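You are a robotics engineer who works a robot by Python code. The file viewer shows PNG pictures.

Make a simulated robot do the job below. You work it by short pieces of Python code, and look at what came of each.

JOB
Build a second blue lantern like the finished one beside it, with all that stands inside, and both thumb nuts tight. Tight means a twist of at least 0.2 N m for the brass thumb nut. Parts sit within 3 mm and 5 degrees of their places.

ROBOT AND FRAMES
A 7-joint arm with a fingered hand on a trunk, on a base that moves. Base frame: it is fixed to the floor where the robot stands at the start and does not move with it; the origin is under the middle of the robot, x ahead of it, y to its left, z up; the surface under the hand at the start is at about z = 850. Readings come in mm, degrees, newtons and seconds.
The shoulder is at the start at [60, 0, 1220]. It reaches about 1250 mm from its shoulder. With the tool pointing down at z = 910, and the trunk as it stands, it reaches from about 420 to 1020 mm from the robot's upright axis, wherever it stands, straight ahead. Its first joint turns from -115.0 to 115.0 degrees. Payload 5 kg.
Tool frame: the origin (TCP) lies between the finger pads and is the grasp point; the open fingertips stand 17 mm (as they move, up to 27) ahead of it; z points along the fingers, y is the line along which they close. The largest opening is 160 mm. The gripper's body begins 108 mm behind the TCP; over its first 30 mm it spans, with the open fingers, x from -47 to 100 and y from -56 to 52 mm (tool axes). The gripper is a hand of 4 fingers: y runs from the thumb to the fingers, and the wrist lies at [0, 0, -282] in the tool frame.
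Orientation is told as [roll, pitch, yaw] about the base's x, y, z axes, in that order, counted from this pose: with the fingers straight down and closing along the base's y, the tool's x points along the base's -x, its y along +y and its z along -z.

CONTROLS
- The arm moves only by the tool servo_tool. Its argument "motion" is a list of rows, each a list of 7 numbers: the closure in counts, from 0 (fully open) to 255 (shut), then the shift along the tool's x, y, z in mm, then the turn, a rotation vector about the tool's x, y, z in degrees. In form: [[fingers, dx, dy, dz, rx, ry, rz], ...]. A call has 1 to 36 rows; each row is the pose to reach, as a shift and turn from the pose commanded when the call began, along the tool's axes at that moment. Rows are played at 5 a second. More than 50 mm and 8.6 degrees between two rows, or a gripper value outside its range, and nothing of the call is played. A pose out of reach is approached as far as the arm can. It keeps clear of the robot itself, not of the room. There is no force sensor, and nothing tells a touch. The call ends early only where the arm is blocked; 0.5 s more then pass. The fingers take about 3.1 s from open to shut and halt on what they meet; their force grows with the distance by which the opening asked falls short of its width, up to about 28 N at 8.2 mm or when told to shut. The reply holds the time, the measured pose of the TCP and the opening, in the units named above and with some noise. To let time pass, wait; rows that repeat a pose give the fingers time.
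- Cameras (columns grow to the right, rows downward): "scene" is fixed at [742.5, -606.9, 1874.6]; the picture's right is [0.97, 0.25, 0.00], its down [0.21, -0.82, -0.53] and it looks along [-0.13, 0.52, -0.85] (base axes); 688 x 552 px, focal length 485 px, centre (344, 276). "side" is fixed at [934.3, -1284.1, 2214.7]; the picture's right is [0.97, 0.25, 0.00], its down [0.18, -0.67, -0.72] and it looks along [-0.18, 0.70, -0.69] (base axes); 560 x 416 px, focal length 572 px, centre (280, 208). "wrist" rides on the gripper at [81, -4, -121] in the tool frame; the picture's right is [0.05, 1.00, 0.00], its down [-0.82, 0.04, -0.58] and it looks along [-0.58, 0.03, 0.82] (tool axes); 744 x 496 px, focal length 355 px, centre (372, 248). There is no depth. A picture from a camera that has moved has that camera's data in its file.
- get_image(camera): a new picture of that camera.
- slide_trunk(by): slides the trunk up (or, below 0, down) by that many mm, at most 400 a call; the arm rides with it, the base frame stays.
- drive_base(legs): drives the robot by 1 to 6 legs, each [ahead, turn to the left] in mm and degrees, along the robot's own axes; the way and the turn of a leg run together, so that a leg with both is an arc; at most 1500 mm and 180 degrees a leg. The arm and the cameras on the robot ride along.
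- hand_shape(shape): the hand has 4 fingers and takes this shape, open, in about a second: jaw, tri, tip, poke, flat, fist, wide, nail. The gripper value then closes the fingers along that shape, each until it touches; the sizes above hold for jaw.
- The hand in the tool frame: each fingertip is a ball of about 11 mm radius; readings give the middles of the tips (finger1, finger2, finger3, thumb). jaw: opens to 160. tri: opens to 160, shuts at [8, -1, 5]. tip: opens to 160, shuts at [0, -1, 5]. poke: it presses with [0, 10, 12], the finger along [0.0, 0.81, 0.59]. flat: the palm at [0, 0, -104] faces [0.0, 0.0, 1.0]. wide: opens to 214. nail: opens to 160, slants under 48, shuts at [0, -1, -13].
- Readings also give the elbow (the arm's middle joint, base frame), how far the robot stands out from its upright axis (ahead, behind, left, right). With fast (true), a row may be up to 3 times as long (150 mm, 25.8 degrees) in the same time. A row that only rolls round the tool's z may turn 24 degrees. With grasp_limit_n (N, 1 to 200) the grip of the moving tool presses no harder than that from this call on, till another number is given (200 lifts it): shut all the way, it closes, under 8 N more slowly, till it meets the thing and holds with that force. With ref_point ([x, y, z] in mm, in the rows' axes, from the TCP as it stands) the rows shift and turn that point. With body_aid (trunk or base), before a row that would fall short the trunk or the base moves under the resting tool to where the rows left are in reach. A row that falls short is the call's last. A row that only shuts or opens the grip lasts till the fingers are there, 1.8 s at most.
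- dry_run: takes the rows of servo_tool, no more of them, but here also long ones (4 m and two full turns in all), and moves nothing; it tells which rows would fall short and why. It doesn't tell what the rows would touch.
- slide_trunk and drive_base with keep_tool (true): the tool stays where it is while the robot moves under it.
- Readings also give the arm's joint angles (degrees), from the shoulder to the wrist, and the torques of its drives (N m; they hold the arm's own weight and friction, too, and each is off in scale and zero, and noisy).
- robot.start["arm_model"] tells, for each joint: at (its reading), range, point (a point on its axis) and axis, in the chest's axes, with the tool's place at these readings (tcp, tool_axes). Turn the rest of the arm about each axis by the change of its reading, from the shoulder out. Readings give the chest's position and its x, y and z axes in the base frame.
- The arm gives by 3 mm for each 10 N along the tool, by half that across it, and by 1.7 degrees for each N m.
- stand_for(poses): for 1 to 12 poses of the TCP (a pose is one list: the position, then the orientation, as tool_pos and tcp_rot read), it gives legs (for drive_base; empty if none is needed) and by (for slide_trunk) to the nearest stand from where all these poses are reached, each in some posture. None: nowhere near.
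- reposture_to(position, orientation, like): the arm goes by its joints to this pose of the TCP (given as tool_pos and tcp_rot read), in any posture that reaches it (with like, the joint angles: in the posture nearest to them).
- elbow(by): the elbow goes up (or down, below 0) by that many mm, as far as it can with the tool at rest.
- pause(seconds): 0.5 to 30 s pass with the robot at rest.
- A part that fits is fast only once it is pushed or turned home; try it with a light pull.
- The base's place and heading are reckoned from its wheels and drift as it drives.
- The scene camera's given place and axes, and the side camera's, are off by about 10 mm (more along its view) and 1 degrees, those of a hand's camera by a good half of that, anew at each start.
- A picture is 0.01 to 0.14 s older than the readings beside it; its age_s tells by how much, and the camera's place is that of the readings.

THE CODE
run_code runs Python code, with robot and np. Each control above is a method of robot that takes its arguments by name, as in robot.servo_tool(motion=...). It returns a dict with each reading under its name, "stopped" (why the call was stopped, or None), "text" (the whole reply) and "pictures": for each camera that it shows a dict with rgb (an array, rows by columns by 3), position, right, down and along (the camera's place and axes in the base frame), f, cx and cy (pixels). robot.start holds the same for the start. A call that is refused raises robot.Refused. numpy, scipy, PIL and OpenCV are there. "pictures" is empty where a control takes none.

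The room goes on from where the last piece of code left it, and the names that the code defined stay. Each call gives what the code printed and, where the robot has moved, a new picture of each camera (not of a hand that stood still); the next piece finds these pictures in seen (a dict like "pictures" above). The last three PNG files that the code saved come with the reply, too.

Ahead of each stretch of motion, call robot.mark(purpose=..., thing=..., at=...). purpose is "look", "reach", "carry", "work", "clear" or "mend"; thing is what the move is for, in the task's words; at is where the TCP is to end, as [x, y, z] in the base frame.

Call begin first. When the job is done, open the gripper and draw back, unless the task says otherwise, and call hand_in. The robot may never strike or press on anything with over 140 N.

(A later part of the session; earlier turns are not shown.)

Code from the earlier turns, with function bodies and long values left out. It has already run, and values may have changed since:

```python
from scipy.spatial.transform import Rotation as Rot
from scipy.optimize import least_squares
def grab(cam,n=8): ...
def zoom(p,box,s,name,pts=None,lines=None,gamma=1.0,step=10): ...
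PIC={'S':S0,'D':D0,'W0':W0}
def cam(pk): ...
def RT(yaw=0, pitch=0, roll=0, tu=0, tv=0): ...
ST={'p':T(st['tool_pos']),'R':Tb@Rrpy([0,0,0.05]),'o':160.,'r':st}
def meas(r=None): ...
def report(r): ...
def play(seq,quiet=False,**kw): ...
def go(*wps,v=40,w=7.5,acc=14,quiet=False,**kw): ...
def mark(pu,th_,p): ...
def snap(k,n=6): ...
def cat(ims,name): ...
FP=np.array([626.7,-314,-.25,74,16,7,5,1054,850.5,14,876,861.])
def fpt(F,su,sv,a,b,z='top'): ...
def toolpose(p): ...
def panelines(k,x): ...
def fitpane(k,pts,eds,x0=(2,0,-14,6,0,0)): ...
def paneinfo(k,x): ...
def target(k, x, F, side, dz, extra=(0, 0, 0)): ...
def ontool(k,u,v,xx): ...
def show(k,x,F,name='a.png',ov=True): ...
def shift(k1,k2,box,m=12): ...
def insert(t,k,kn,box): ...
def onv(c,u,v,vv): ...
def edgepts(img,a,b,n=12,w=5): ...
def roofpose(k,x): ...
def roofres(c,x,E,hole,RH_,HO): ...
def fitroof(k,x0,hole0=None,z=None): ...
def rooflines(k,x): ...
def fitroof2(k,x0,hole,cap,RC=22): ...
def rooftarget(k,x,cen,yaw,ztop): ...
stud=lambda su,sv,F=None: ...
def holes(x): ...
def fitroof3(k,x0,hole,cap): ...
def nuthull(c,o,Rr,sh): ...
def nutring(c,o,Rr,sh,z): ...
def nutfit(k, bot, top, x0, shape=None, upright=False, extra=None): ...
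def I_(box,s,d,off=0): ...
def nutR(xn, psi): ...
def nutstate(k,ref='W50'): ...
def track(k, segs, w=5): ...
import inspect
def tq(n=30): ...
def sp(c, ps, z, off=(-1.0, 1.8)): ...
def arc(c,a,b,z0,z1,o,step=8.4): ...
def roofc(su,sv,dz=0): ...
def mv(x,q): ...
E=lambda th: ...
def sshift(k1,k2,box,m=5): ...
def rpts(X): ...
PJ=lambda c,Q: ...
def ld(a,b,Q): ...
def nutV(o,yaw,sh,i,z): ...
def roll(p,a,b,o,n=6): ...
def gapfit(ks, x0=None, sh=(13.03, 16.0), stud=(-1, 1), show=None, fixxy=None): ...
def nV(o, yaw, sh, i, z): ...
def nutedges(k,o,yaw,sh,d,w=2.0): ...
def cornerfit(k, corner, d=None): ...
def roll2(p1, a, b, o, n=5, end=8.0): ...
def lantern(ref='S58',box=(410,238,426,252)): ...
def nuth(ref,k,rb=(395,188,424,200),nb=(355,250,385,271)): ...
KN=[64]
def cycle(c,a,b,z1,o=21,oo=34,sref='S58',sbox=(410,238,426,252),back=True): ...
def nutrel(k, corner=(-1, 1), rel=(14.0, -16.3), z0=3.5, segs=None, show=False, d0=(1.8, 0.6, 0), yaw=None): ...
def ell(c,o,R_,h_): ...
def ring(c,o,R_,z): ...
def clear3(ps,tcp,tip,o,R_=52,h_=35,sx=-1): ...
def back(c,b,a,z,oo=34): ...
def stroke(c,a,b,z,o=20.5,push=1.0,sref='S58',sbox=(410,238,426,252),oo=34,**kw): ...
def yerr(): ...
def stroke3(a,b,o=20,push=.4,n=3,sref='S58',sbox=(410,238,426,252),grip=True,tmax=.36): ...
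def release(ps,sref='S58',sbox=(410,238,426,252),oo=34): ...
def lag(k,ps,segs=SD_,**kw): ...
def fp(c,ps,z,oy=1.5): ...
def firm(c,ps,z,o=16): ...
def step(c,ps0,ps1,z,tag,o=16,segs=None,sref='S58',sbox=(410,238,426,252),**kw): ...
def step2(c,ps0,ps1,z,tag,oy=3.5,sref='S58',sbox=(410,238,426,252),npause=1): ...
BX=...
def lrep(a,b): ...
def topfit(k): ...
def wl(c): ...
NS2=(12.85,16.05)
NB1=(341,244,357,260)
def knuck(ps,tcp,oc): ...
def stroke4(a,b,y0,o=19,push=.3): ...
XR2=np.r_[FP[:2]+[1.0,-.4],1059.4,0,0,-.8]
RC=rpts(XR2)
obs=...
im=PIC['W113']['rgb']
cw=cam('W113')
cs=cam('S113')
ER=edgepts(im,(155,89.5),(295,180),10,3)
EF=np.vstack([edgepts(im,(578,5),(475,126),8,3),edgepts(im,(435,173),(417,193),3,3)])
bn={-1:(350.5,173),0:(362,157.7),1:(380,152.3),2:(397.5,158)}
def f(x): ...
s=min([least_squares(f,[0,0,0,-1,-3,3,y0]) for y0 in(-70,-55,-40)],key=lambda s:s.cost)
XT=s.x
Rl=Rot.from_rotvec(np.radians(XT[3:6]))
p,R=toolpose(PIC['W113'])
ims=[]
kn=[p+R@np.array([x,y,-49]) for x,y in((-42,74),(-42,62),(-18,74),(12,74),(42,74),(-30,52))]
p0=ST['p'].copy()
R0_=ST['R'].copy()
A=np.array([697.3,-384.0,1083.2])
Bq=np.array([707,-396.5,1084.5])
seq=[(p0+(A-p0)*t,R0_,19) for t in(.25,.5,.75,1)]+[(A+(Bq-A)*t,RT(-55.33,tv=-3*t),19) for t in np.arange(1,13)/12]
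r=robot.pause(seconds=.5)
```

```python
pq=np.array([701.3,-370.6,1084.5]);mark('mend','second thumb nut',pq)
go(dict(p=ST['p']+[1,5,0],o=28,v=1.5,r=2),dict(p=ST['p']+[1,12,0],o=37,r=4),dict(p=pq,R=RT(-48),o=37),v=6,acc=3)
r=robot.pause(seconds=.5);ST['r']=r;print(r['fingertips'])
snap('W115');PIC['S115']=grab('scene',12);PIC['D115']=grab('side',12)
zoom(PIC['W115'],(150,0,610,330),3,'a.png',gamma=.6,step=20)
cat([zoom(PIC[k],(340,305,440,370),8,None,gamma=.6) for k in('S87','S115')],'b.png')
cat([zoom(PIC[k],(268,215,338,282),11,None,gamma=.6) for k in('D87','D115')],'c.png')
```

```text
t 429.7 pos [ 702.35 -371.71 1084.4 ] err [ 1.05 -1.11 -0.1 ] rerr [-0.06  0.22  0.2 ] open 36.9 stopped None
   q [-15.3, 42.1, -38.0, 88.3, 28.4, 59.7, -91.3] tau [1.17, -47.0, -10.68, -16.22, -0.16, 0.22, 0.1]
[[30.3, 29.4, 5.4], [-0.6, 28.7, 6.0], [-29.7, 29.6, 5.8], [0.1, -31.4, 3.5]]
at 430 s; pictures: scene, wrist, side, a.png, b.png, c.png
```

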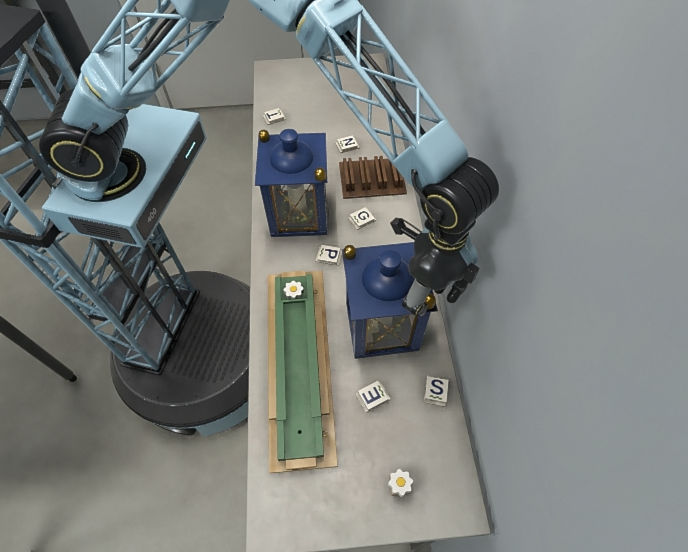

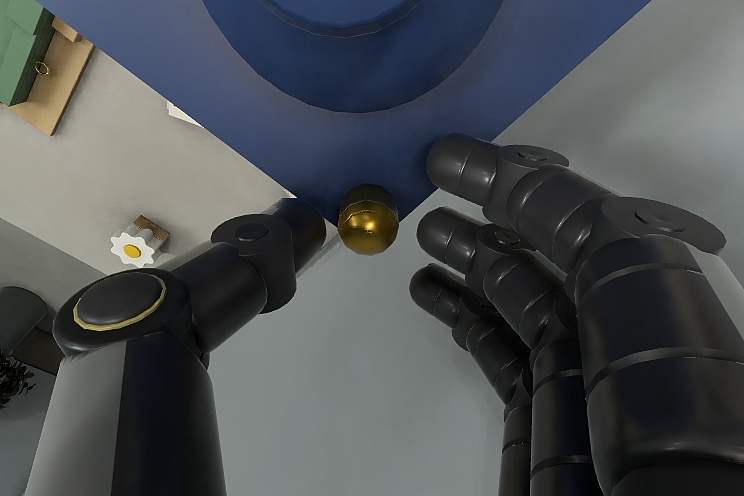

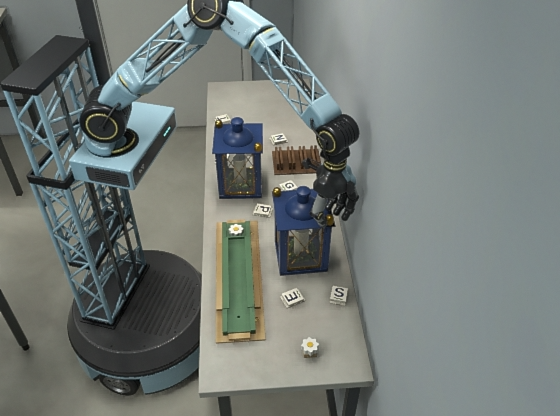

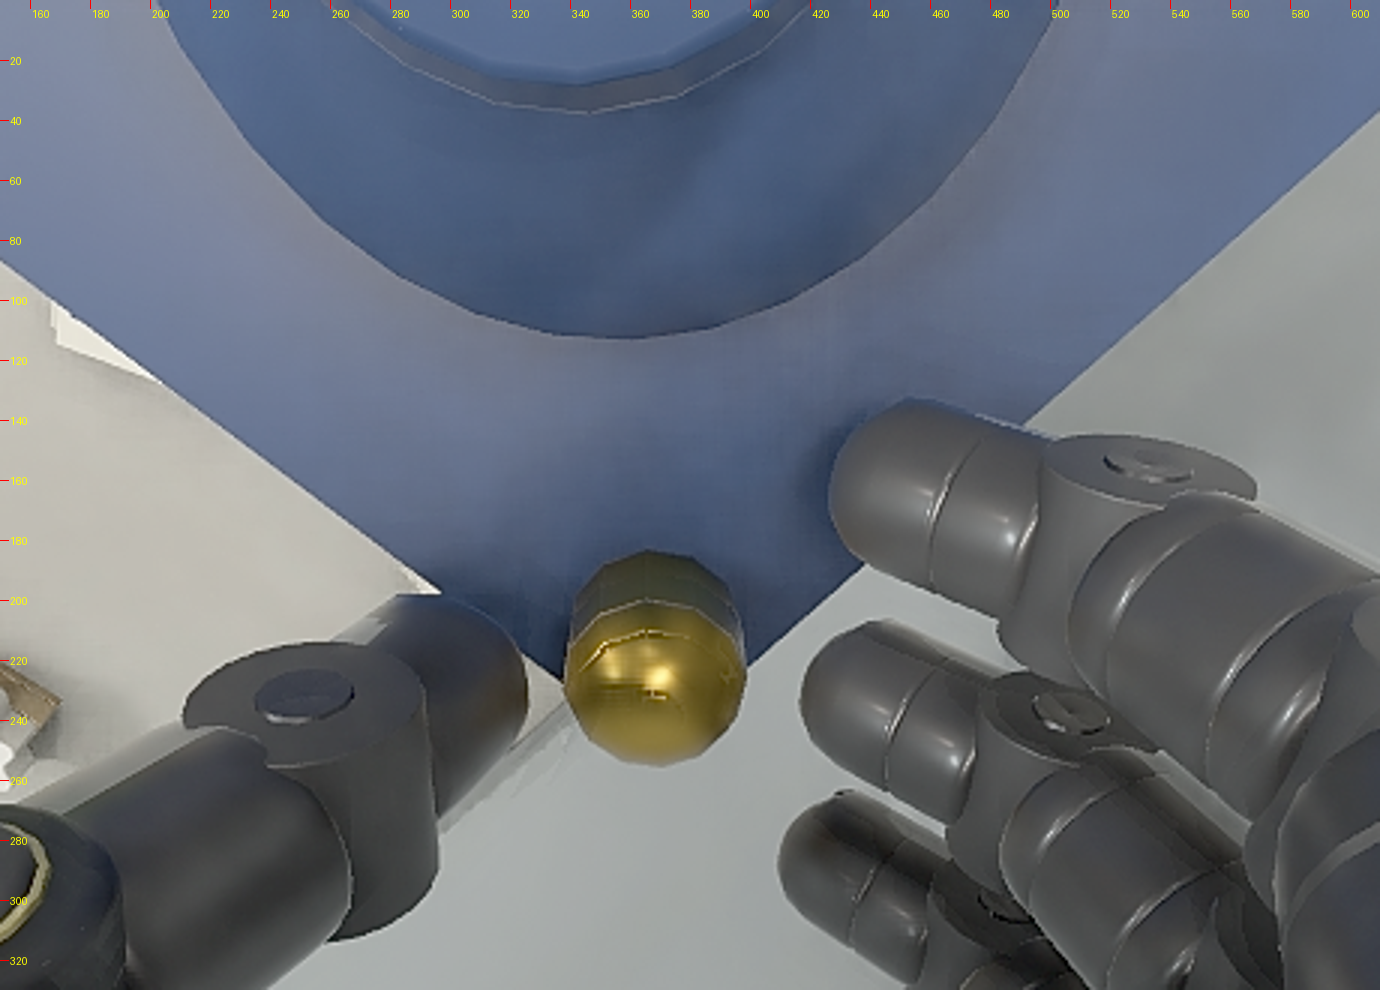

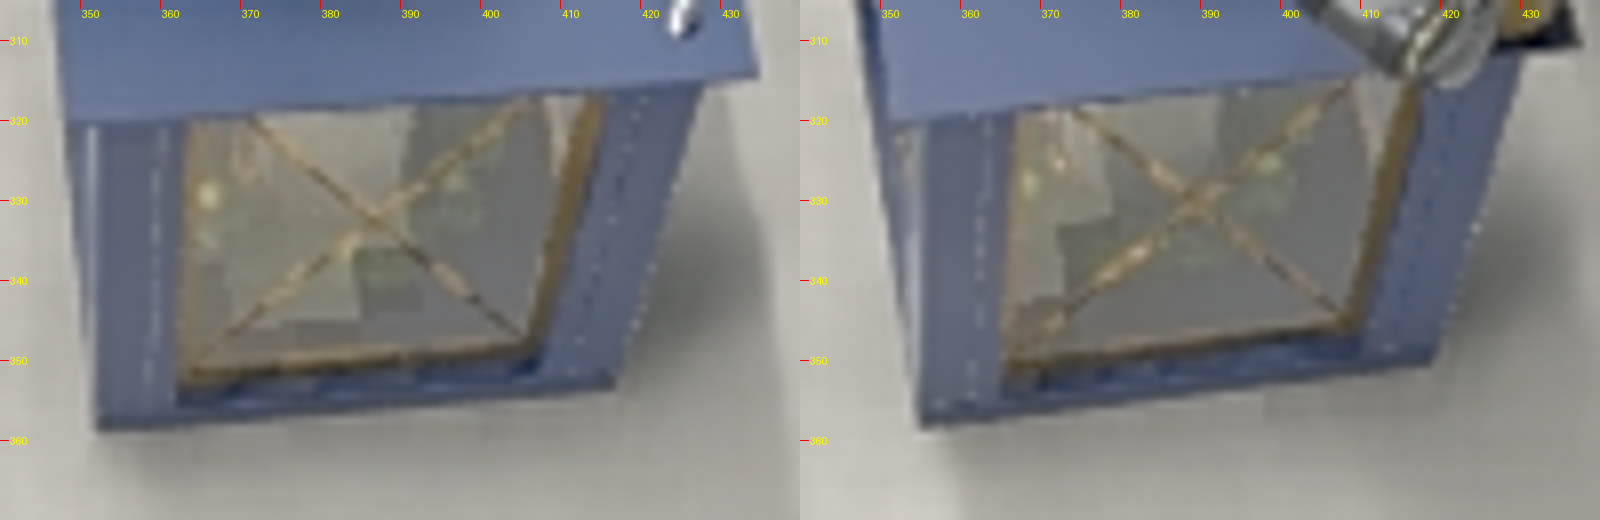

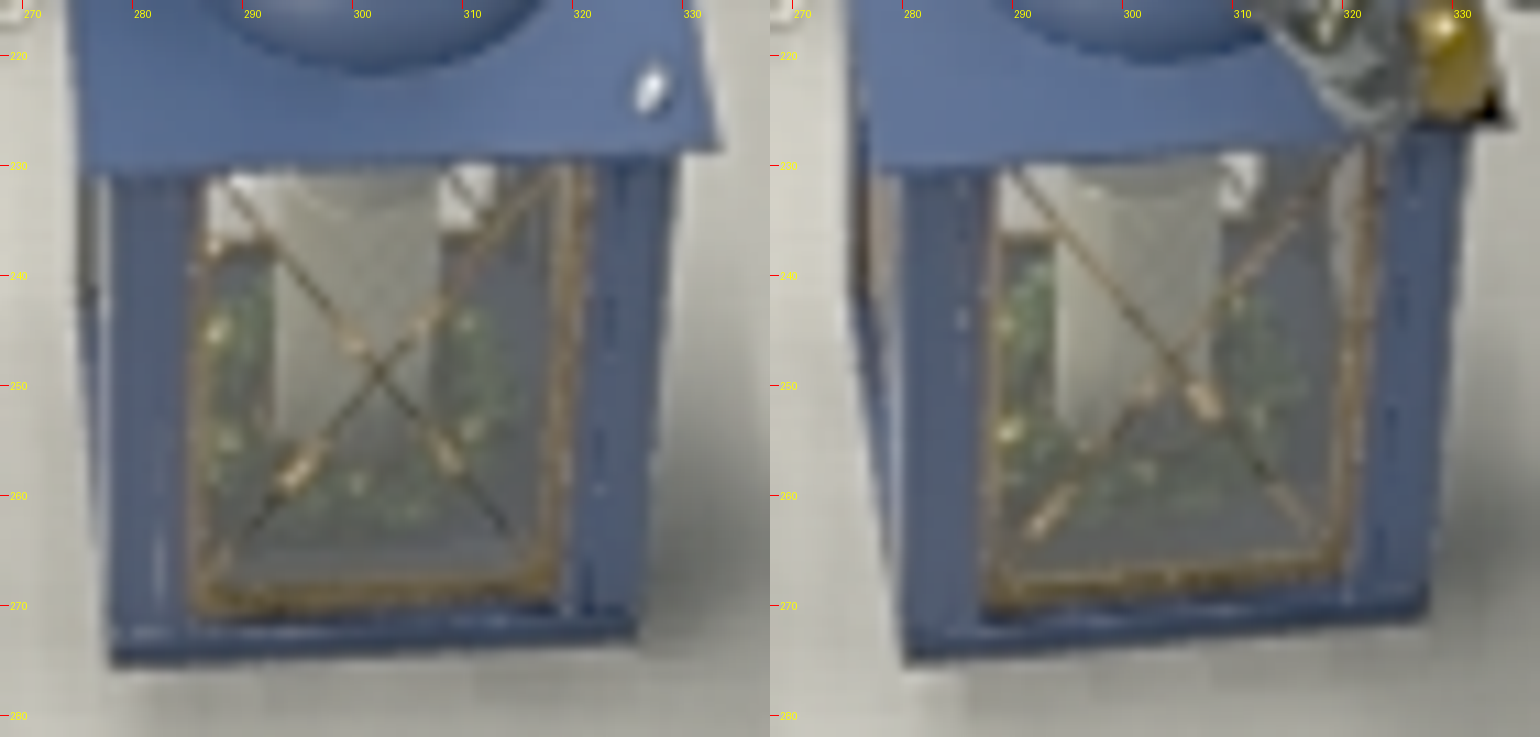

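```python
im=PIC['W115']['rgb'];cw=cam('W115');cs=cam('S115')
ER=edgepts(im,(60,19.5),(160,93),10,3);ER=np.vstack([ER,edgepts(im,(210,131),(275,180),6,3)]);EF=np.vstack([edgepts(im,(645,5),(497,137),8,3),edgepts(im,(434,191),(403,219),4,3)])
bn={-1:(340.7,202),0:(350.3,188.5),1:(365.7,183),2:(381.7,185.7),3:(393.3,196.7)}
PV=np.r_[FP[:2],850.7]
def f(x):
    X=np.r_[x[:2],0,0,0,x[2]];d=x[4:7];r=[]
    for q,a,b in[(fpt(FP,-1,-1,'0','0','tab'),(354.8,358.6),(351.8,358.9)),(fpt(FP,1,-1,'0','0','tab'),(419,350.6),(416.6,353.6)),(np.array([559.9,-247.3,1073]),np.array([349.7,252.2])+sshift('S91','S115',NB1)[:2],(349.7,252.2))]:r+=list((PJ(cs,mv(X,q))+np.array(b)-PJ(cs,q)-a)/.3)
    P=PJ(cw,[mv(X,q)+d for q in(RC[3],RC[3]*.6+RC[0]*.4,RC[3]*.6+RC[2]*.4)]);r+=list(np.array(ld(P[0],P[1],ER)+ld(P[0],P[2],EF))/1.5)
    for i,q in bn.items():r+=list((PJ(cw,nV(mv(X,np.array([693.7,-381,1060]))+d,x[3],(12.9,16),i,0))-q)/1.)
    return np.r_[r,d/1.0]
s=min([least_squares(f,[4,4,3,y0,0,0,0]) for y0 in(-70,-55,-40,-25)],key=lambda s:s.cost);print(s.x,np.abs(s.fun).max());XL=np.r_[s.x[:2],0,0,0,s.x[2]]
xq,_=nutfit('W115',{i-1:q for i,q in bn.items()},{},[2,-2,24,0,0,15],NS2,upright=True,extra=lambda x,p,R:[((p+R@x[:3])[2]-1060)/.3])
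print('nut by model',mv(XL,np.array([693.7,-381,1060])),'tool',toolpose(PIC['W115'])[0],ST['p'])
zoom(PIC['W115'],(325,170,415,265),10,'a.png',gamma=.6,step=5)
```

```text
[  3.42   3.57   2.31 -24.67   0.39   0.57  -0.42] 2.4709445438770388
W115 nut [-0.06 -1.89 24.3  -0.12 -0.01  7.71 12.86 16.05] sd [0.28 0.39 0.38 0.02 0.02 1.68] max 7.3742967601555875 
   base [ 699.8  -373.96 1060.18] up [-0.  0.]
nut by model [ 699.76 -374.66 1060.  ] tool [ 701.2  -372.62 1084.47] [ 701.3 -370.6 1084.5]
at 430 s; pictures: a.png
```

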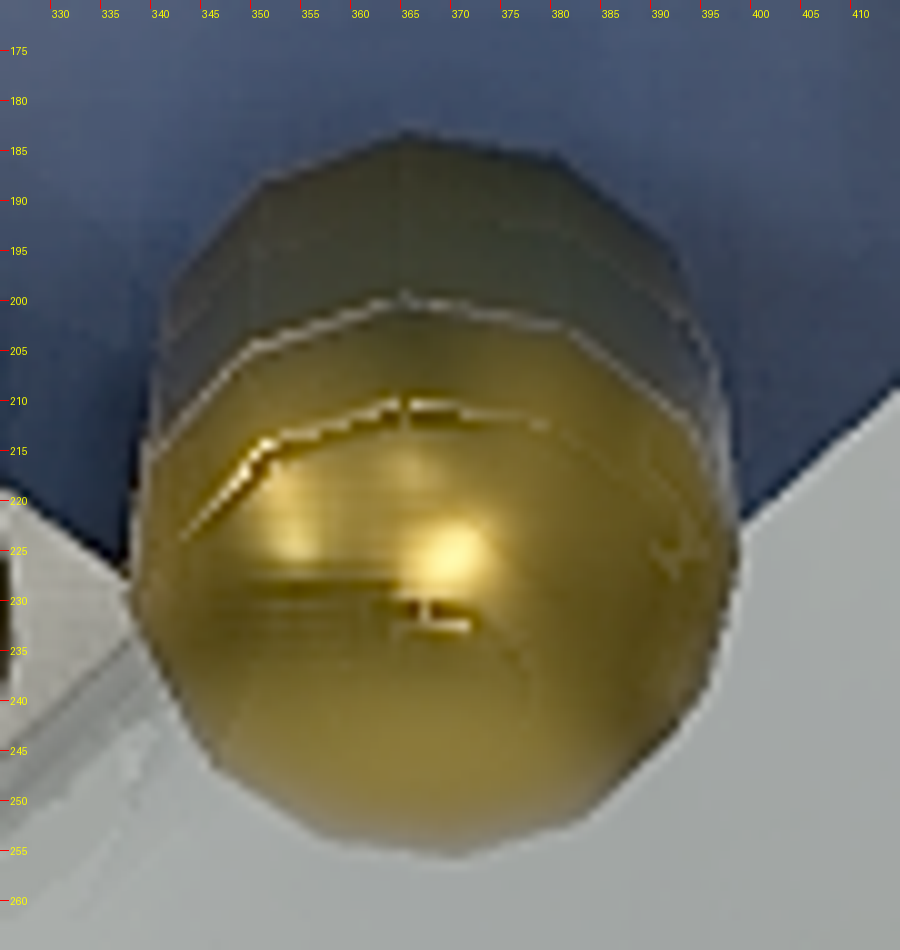

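```python
exec(inspect.getsource(topfit).replace("o=np.r_[559.8,-247.3,1059.6]","o=np.r_[699.8,-374.2,1060.0]").replace("def topfit","def topF").replace("208.5)>4.5","206.5)>4.5").replace("print(k,'yaw',b[1],b[2],round(b[0],2));return b[3]","return b[1]"))
exec(inspect.getsource(stroke4).replace("'S91'","'S115'"))
CF=np.array([700.4,-373.0]);ZG=1079.9
def still():
    sh=lantern('S115',NB1);e=meas()[0]-ST['p'];print('   check',sh,e,ST['r']['fingertips'][0],ST['r']['joint torques'][5]);return np.abs(sh).max()<.6 and np.linalg.norm(e)<3.5
def back2(b,a):
    p=ST['p'].copy();pu=np.r_[CF,ZG+5.5];s=[(p*.4+pu*.6,RT(b+2),34),(pu,RT(b+10),34)]+[(pu,RT(x),34) for x in np.linspace(b+10,a-5,4)[1:]]+[(pu-[0,0,2.5],RT(a),34),(np.r_[CF,ZG],RT(a),34)]
    play(s,quiet=True)
mark('work','second thumb nut',np.r_[CF,ZG])
play([(np.r_[CF,1084.5],RT(-41),35),(np.r_[CF,1083],RT(-35),34),(np.r_[CF,1081],RT(-34),34),(np.r_[CF,ZG],RT(-34),34)],quiet=True);snap('W116');KN[0]=117
assert still()
k,ps,hit,y=stroke4(-34,-109,topF('W116'),push=0);print(hit,ps,ST['r']['fingertips'])
cat([zoom(PIC[q],(335,175,415,275),4,None,gamma=.6) for q in['W116']+[k+'s%d'%j for j in range(4)] if q in PIC],'a.png')
```

```text
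check [0. 0.] [ 0.12 -1.26  1.  ] [30.3, 28.9, 6.3] 0.38
W117 psi -54 hand 20 nut 19.0 tau7 0.14 yerr -0.15 lantern [0. 0.]
W117 psi -73 hand 19 nut -3.5 tau7 0.12 yerr -0.1 lantern [0. 0.]
True -73.0 [[30.3, 19.5, 4.6], [-0.1, 22.1, 6.2], [-29.9, 16.8, 4.4], [0.3, -22.5, 4.4]]
at 434 s; pictures: scene, wrist, side, a.png
```

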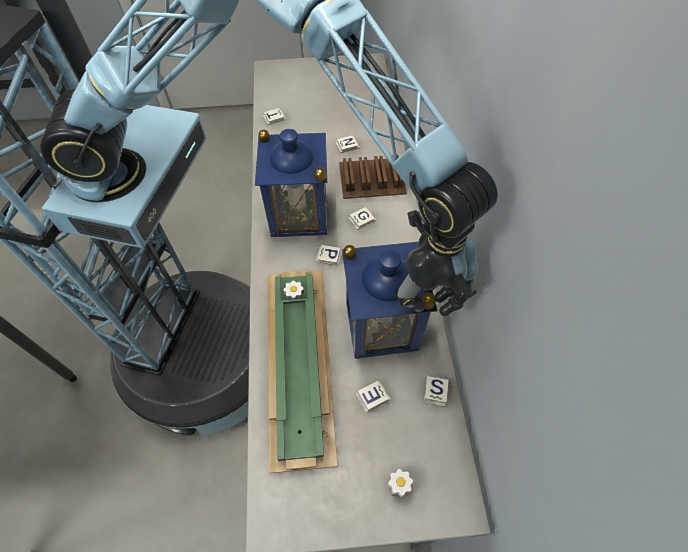

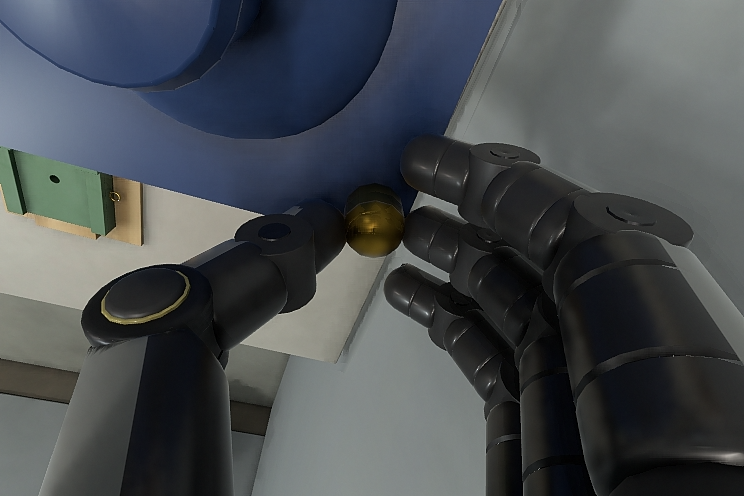

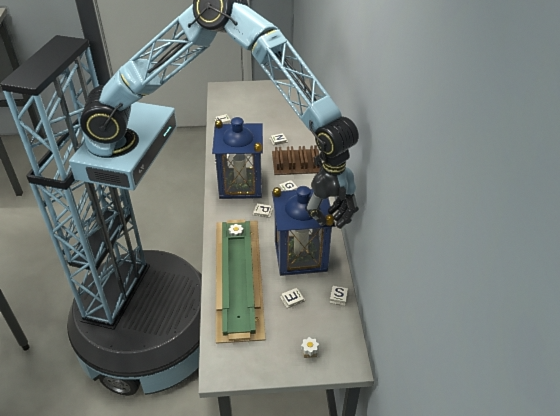

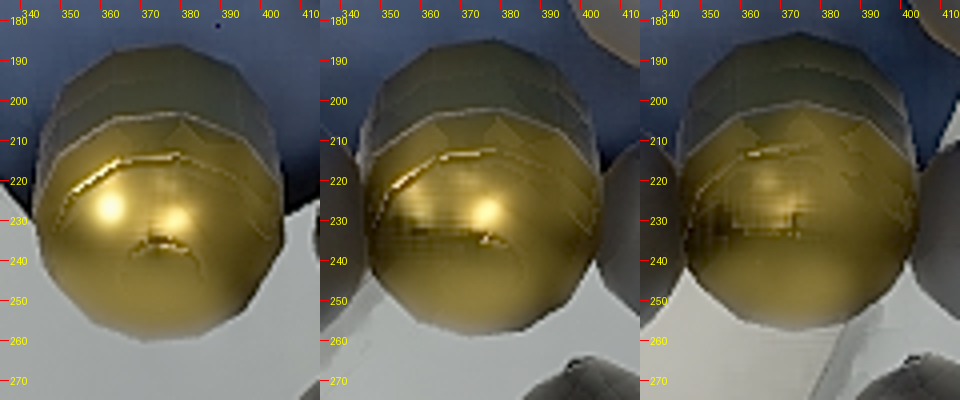

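```python
exec(inspect.getsource(topfit).replace("o=np.r_[559.8,-247.3,1059.6]","o=np.r_[699.8,-374.2,1060.0]").replace("def topfit","def topF").replace("208.5)>4.5","203.5)>4.7").replace("print(k,'yaw',b[1],b[2],round(b[0],2));return b[3]","return b[1]"))
print([topF(q) for q in('W116','W117s0','W117s1')])
def parts(angs,y,o=19,grip=False):
    p=ST['p'].copy();k='W%d'%KN[0];KN[0]+=1
    for j in range(len(angs)-1):
        a0,a1=angs[j:j+2];s=([(p,RT(a0),o)] if j==0 and grip else[])+[(p,RT(a0+(a1-a0)*t),o) for t in(.33,.7,1)]
        r=play(s,quiet=True);snap(k+'s%d'%j,4);sh=lantern('S115',NB1);t7=r['joint torques'][6];y1=topF(k+'s%d'%j);adv=(y-y1+4)%30-4;y=y1
        print(k,'psi %.0f'%a1,'hand %.0f nut %.1f'%(a0-a1,adv),'tau7',t7,'yerr',yerr(),'lantern',sh,'z',r['tool_pos'][2]);TAGS.append(k+'s%d'%j)
        if t7>.36 or np.abs(sh).max()>.6 or ((j>0 or not grip) and adv<6):return a1,True,y
    return a1,False,y
TAGS=['W117s1']
ps,hit,y=parts([-73,-91,-109],topF('W117s1'))
if not hit:
    release(-109,'S115',NB1);CF=CF+[-.6,.5];ZG=1079.6;back2(-109,-34);snap('W119');TAGS.append('W119');KN[0]=120
    assert still()
    ps,hit,y=parts([-34,-54,-73,-91,-109],topF('W119'),grip=True)
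print(ps,hit)
cat([zoom(PIC[q],(338,178,410,268),3,None,gamma=.6) for q in TAGS],'a.png')
```

```text
[np.float64(3.5), np.float64(14.5), np.float64(1.5)]
W118 psi -91 hand 18 nut 18.0 tau7 0.17 yerr -0.1 lantern [0. 0.] z 1080.3
W118 psi -109 hand 18 nut 19.0 tau7 0.13 yerr -0.2 lantern [0. 0.] z 1079.7
   released [-0.2, 28.6, 5.0] [-0.3, -30.1, 5.7] lantern [0. 0.]
   check [0. 0.] [ 0.15 -1.56 -0.1 ] [29.5, 26.5, 6.9] 0.45
W120 psi -54 hand 20 nut 19.5 tau7 0.18 yerr -0.4 lantern [0. 0.] z 1079.7
W120 psi -73 hand 19 nut 14.0 tau7 0.07 yerr 0.2 lantern [0. 0.] z 1079.8
W120 psi -91 hand 18 nut 17.0 tau7 0.19 yerr 0.1 lantern [0. 0.] z 1079.6
W120 psi -109 hand 18 nut 8.0 tau7 0.12 yerr -0.0 lantern [0. 0.] z 1079.8
-109 False
at 445 s; pictures: scene, wrist, side, a.png
```

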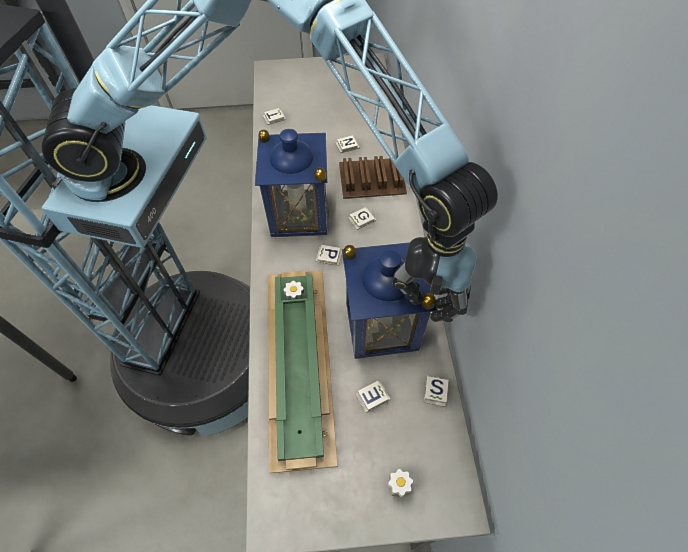

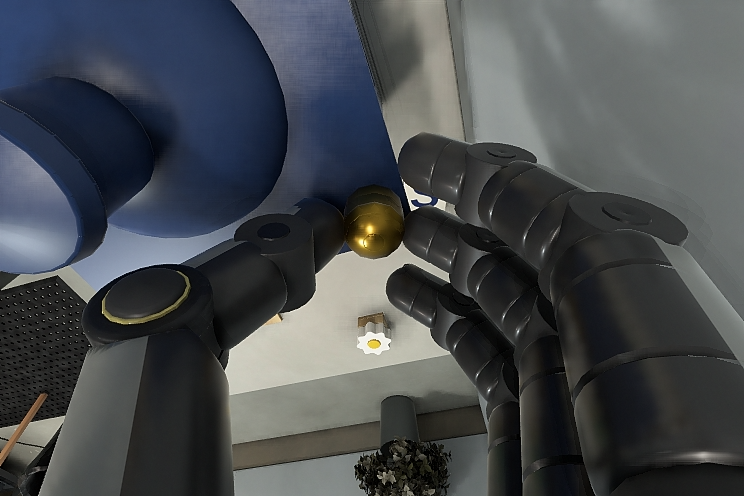

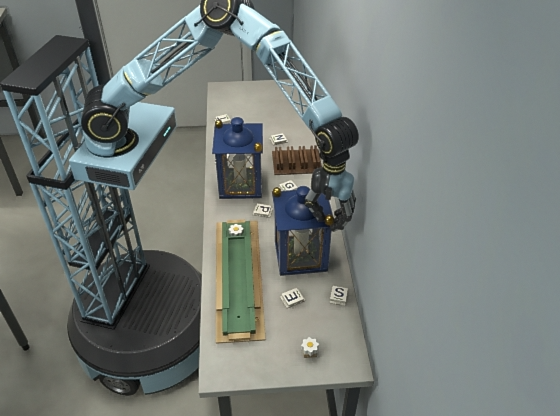

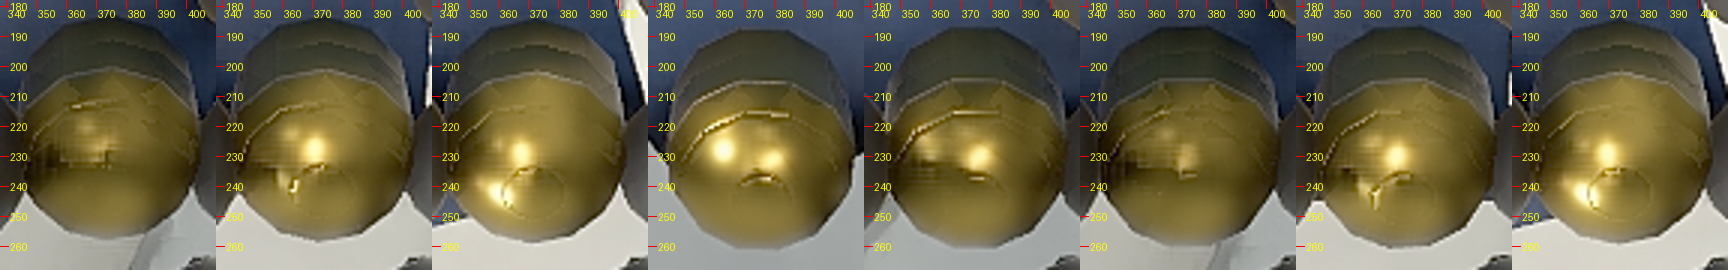

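```python
release(-109,'S115',NB1);back2(-109,-34);snap('W121');TAGS=['W121'];KN[0]=122
assert still()
ps,hit,y=parts([-34,-54,-73,-91,-109],topF('W121'),grip=True)
print(ps,hit,[topF(q) for q in TAGS])
cat([zoom(PIC[q],(338,178,410,268),4,None,gamma=.6) for q in TAGS],'a.png')
```

```text
released [-0.5, 27.6, 6.8] [-0.2, -30.0, 4.0] lantern [0. 0.]
   check [0. 0.] [ 0.66 -1.31  0.4 ] [29.7, 26.6, 5.9] 0.27
W122 psi -54 hand 20 nut 15.5 tau7 0.02 yerr -0.1 lantern [0. 0.] z 1080.0
W122 psi -73 hand 19 nut -0.5 tau7 0.15 yerr -0.1 lantern [0. 0.] z 1079.9
-73 True [np.float64(26.5), np.float64(11.0), np.float64(11.5)]
at 451 s; pictures: scene, wrist, side, a.png
```

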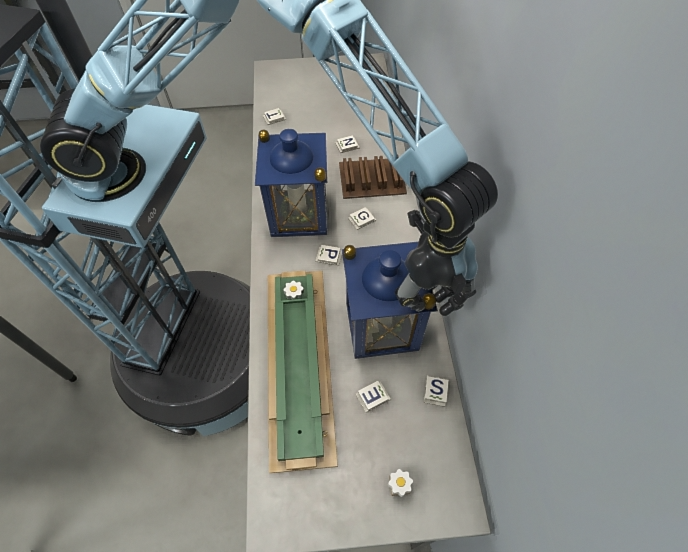

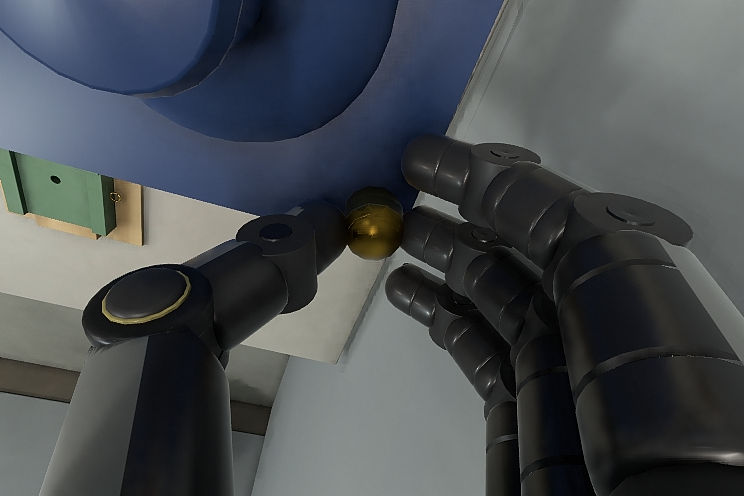

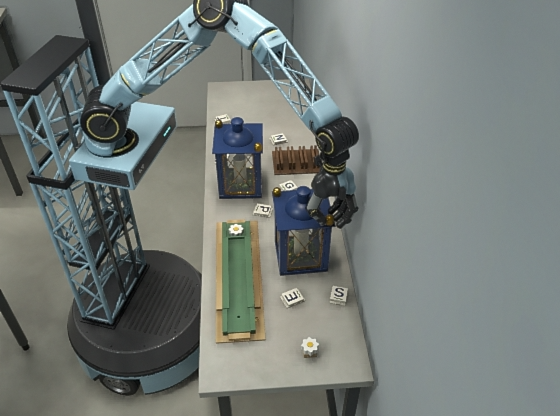

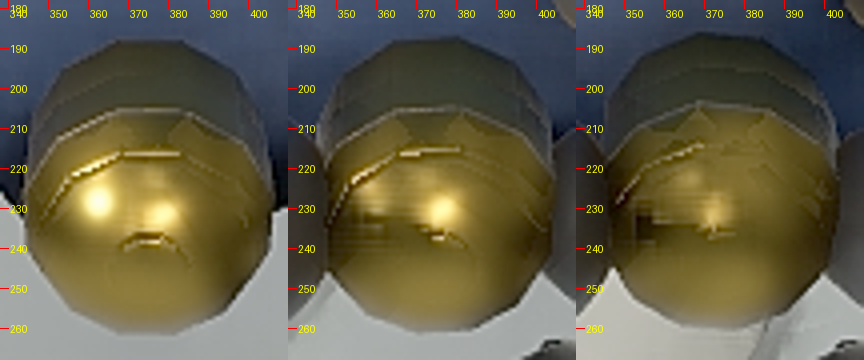

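```python
ZF=1078.4
p,R=fp(CF,-73,ZF,1.6);r=play([(p,R,15),(p,R,0)],quiet=True);print(r['fingertips'],r['opening'],lantern('S115',NB1),r['joint torques'])
r=robot.pause(seconds=.5);ST['r']=r;snap('W123');print(r['fingertips'],meas()[0]-ST['p'],r['joint torques'][6]);TAGS=['W123']
ps=-73
assert np.abs(lantern('S115',NB1)).max()<.9
for j,q in enumerate((-80,-87,-94,-101)):
    t,sh=step2(CF,ps,q,ZF,'W123s%d'%j,oy=3.7,sref='S115',sbox=BX['baseNR'] if 0 else (349,350,363,364),npause=1);ps=q;TAGS.append('W123s%d'%j);print('   top',lantern('S115',NB1),'z',ST['r']['tool_pos'][2])
    if t>.47 or np.abs(sh).max()>.6:break
print([topF(q) for q in TAGS])
cat([zoom(PIC[q],(345,178,420,268),4,None,gamma=.55) for q in TAGS],'a.png')
```

```text
[[29.9, 13.5, 4.5], [-0.1, 19.9, 7.0], [-30.2, 11.9, 4.1], [-0.7, -17.3, 2.3]] 15.9 [0. 0.] [-1.79, -46.92, -9.47, -16.28, 0.48, 0.43, 0.0]
[[29.7, 9.1, 2.1], [0.0, 21.0, 7.0], [-30.3, 6.9, 1.8], [0.5, -13.8, 2.7]] [-2.79 -2.73  1.1 ] 0.17
psi -80 tau7 [0.2, 0.29] yerr [0.2, 0.2] [-0.1, 23.3, 9.6] [-0.1, -9.8, 0.8] open 8.6 lantern [0.88 0.  ] tau6 0.4
   top [-0.12  0.12] z 1081.7
[np.float64(13.0), np.float64(12.5)]
at 454 s; pictures: scene, wrist, side, a.png
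```

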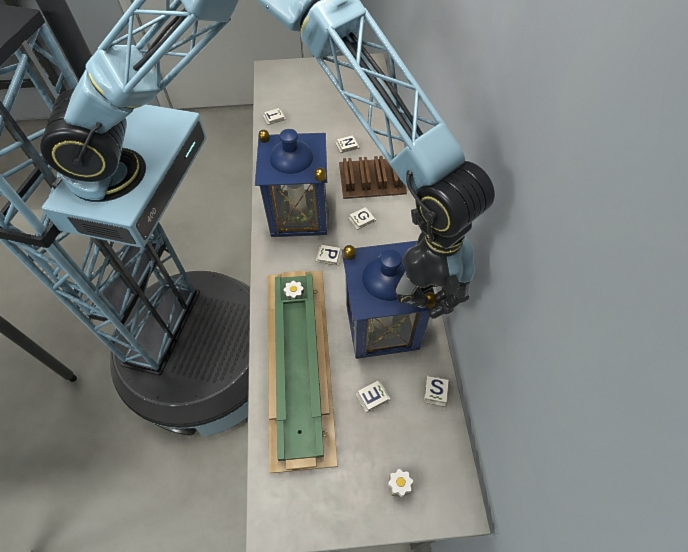

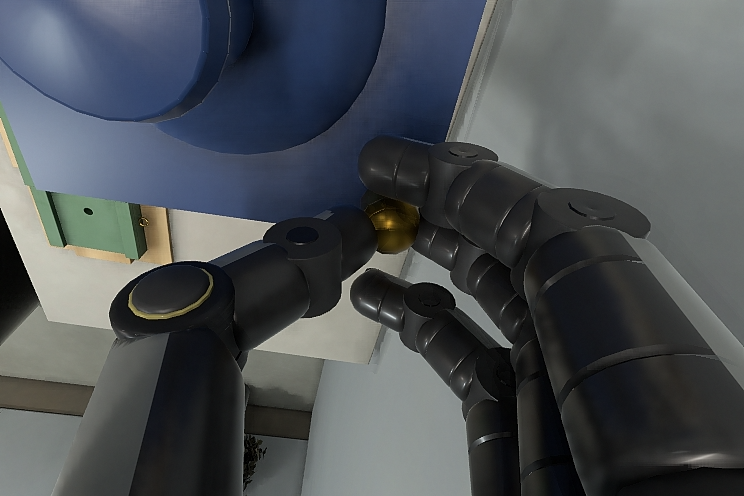

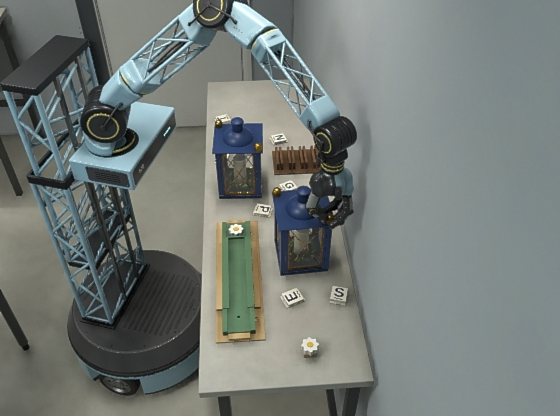

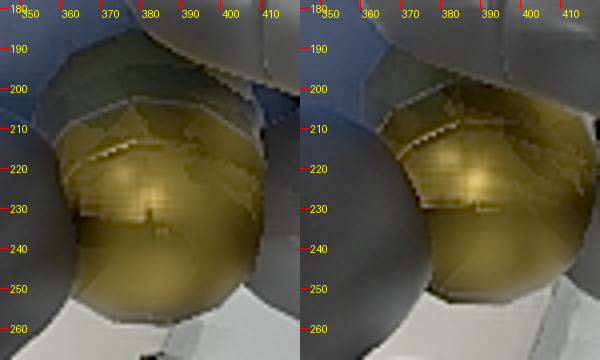

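```python
mark('mend','second thumb nut',np.r_[CF,1083])
s=[fp(CF,-80,z,oy)+(o,) for oy,z,o in((3.7,1079.5,6),(3.2,1080.5,12),(2.4,1081,17),(1.6,1081.3,21),(.8,1081.6,25),(0,1082,30))];s.append(s[-1][:2]+(37,))
r=play(s);print(r['fingertips']);r=robot.pause(seconds=.5);ST['r']=r;report(r)
snap('W124');PIC['S124']=grab('scene',10)
for n,bx in dict(nut1=NB1,baseNR=(349,350,363,364),baseFR=(412,343,424,356),knob=(378,248,400,268)).items():print(n,sshift('S115','S124',bx))
zoom(PIC['W124'],(305,160,445,275),8,'a.png',gamma=.55,step=5)
cat([zoom(PIC[k],(325,225,475,370),5,None,gamma=.7) for k in('S115','S124')],'b.png')
```

```text
t 456.3 pos [ 699.6  -374.15 1083.1 ] err [-0.2  -1.65  1.1 ] rerr [-0.02  0.1   0.  ] open 37.8 stopped None
   q [-19.2, 44.8, -45.3, 88.6, 34.7, 61.4, -63.7] tau [1.4, -47.73, -12.87, -15.63, -0.16, 0.41, 0.09]
[[30.2, 28.6, 6.3], [0.3, 29.2, 6.1], [-29.7, 28.3, 6.1], [0.3, -30.9, 3.9]]
t 456.8 pos [ 699.64 -374.06 1083.1 ] err [-0.16 -1.56  1.1 ] rerr [0. 0. 0.] open 37.9 stopped None
   q [-19.2, 44.8, -45.3, 88.6, 34.7, 61.4, -63.7] tau [1.23, -47.65, -12.46, -15.28, -0.28, 0.4, 0.15]
nut1 (np.float64(-0.125), np.float64(0.0), 0.976)
baseNR (np.float64(0.875), np.float64(0.0), 0.995)
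baseFR (np.float64(0.625), np.float64(-1.125), 0.985)
knob (np.float64(0.5), np.float64(-0.625), 0.983)
at 457 s; pictures: scene, wrist, side, a.png, b.png
```

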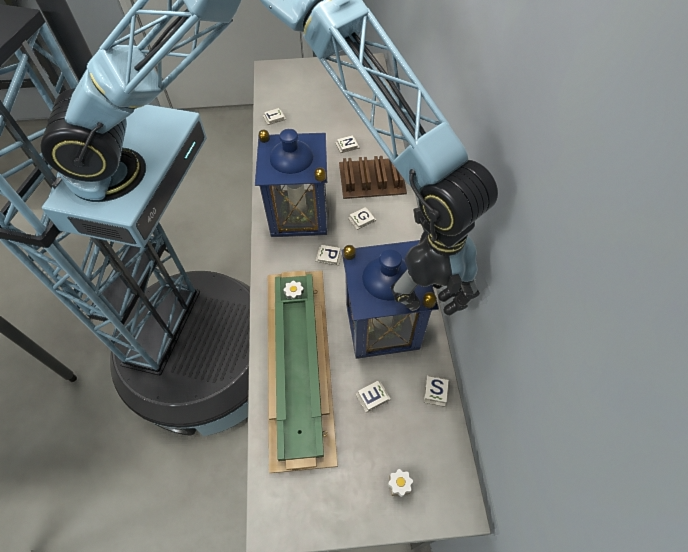

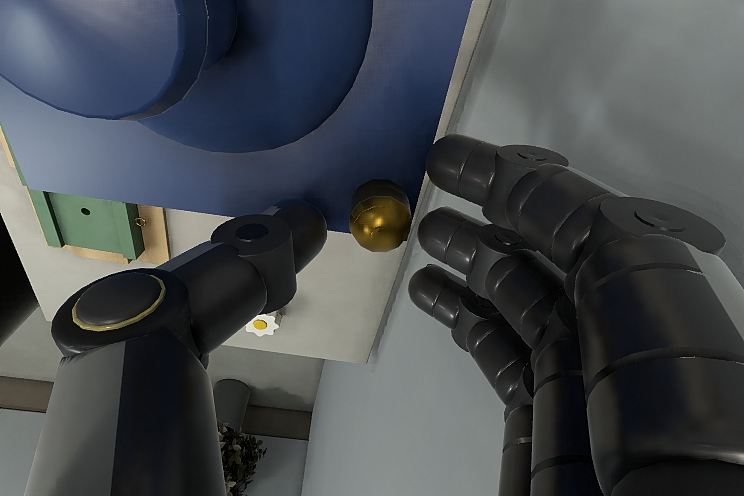

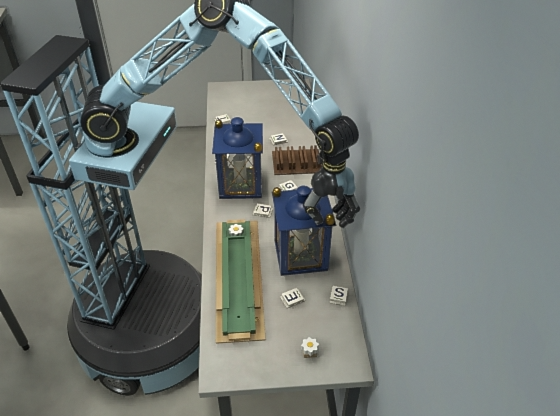

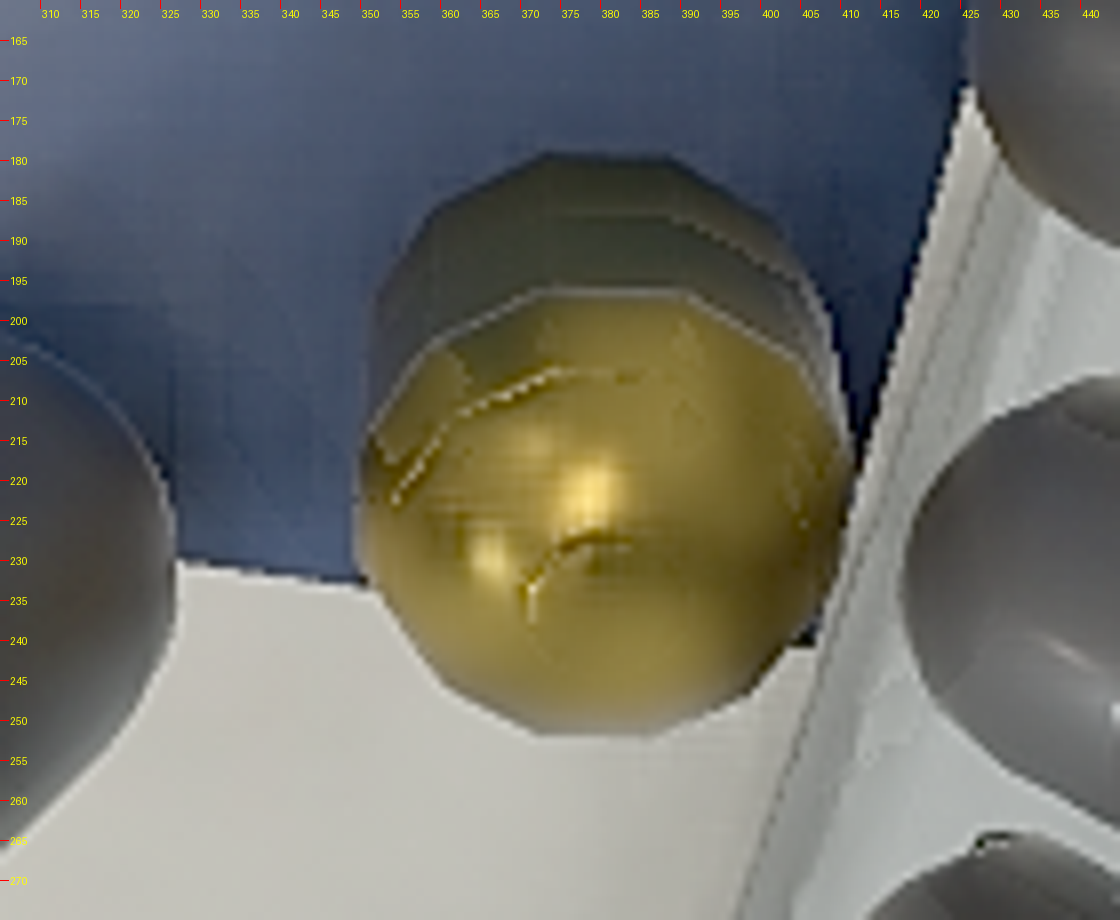

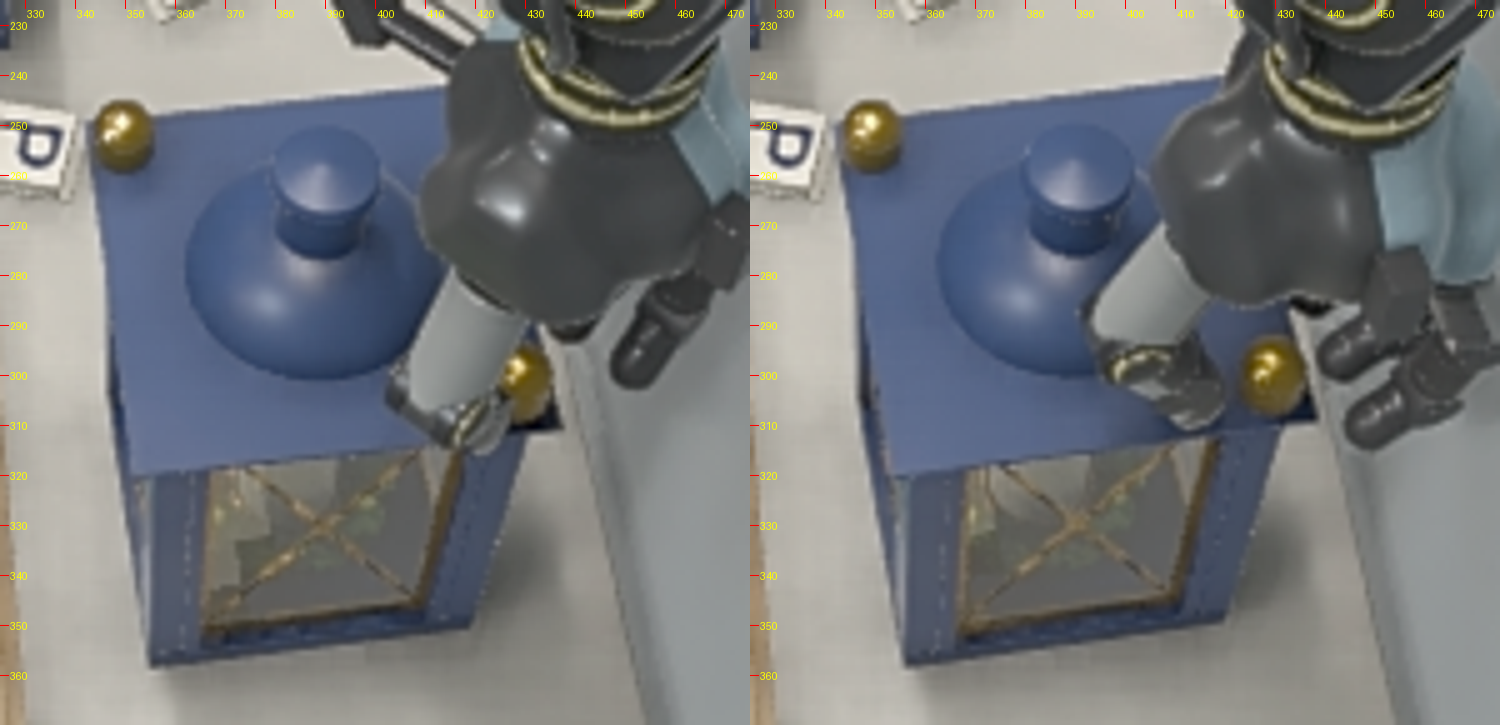

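```python
b2={-2:(351.5,197.5),-1:(359.3,186),0:(373.3,179.2),1:(388.3,179.7),2:(401.3,187)};t2={-2:(351,214),-1:(359,202.7),0:(373.5,196),1:(390,196.5),2:(404,204.5)}
xq,_=nutfit('W124',b2,t2,[3,3,23,0,0,0],NS2,upright=True,extra=lambda x,p,R:[((p+R@x[:3])[2]-1059.8)/.3])
CN=(ST['p']+ST['R']@xq[:3])[:2];print('commanded nut axis',CN,'tool',toolpose(PIC['W124'])[0])
def lp(ps,z,oy,lean=4.5,ox=0.):
    R=nutR([0,0,0,lean,0],ps);q=R@np.array([ox,oy,4.5]);return np.r_[CN-q[:2],z],R
mark('work','second thumb nut',lp(-50,1077.3,1.0)[0])
s=[lp(-73,1083,0,1)+(36,),lp(-65,1083,0,2)+(36,),lp(-57,1082.5,0,3.3)+(35,),lp(-51,1081.3,.3,4.3)+(35,),lp(-50,1079.3,.7)+(35,),lp(-50,1077.9,1.0)+(35,),lp(-50,1077.4,1.0)+(35,)]
r=play(s);r=robot.pause(seconds=.5);ST['r']=r;report(r);print(r['fingertips'],lantern('S124',NB1))
snap('W125');p,R=toolpose(PIC['W125']);print('tool',p,[ (p+R@t)[2].round(1) for t in r['fingertips']])
zoom(PIC['W125'],(305,160,445,275),8,'a.png',gamma=.55,step=5)
```

```text
W124 nut [ 3.47  2.86 22.61 -0.13  0.07 -0.27 12.84 16.05] sd [0.48 0.11 0.96 0.02 0.02 0.52] max 4.438392981678518 
   base [ 701.12 -371.47 1058.98] up [-0.  0.]
commanded nut axis [ 702.02 -368.59] tool [ 698.95 -375.35 1081.6 ]
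t 458.3 pos [ 700.54 -371.73 1081.3 ] err [-0.44 -2.27  3.9 ] rerr [-0.32  0.38  0.  ] open 36.8 stopped None
   q [-13.3, 41.2, -36.6, 90.0, 32.3, 58.2, -92.8] tau [-0.55, -43.85, -7.83, -14.54, 0.26, 0.48, 0.18]
t 458.8 pos [ 700.54 -371.73 1081.2 ] err [-0.44 -2.27  3.8 ] rerr [-0.45  0.54 -0.1 ] open 37.4 stopped None
   q [-13.4, 41.3, -36.7, 90.0, 32.2, 58.3, -92.7] tau [-0.68, -43.34, -8.95, -14.04, 0.16, 0.39, 0.13]
[[30.9, 28.5, 5.1], [-0.5, 27.9, 5.8], [-30.4, 27.5, 5.6], [0.4, -30.9, 3.4]] [0. 0.]
tool [ 699.85 -372.7  1079.71] [np.float64(1076.5), np.float64(1075.8), np.float64(1075.9), np.float64(1074.3)]
at 459 s; pictures: scene, wrist, side, a.png
```

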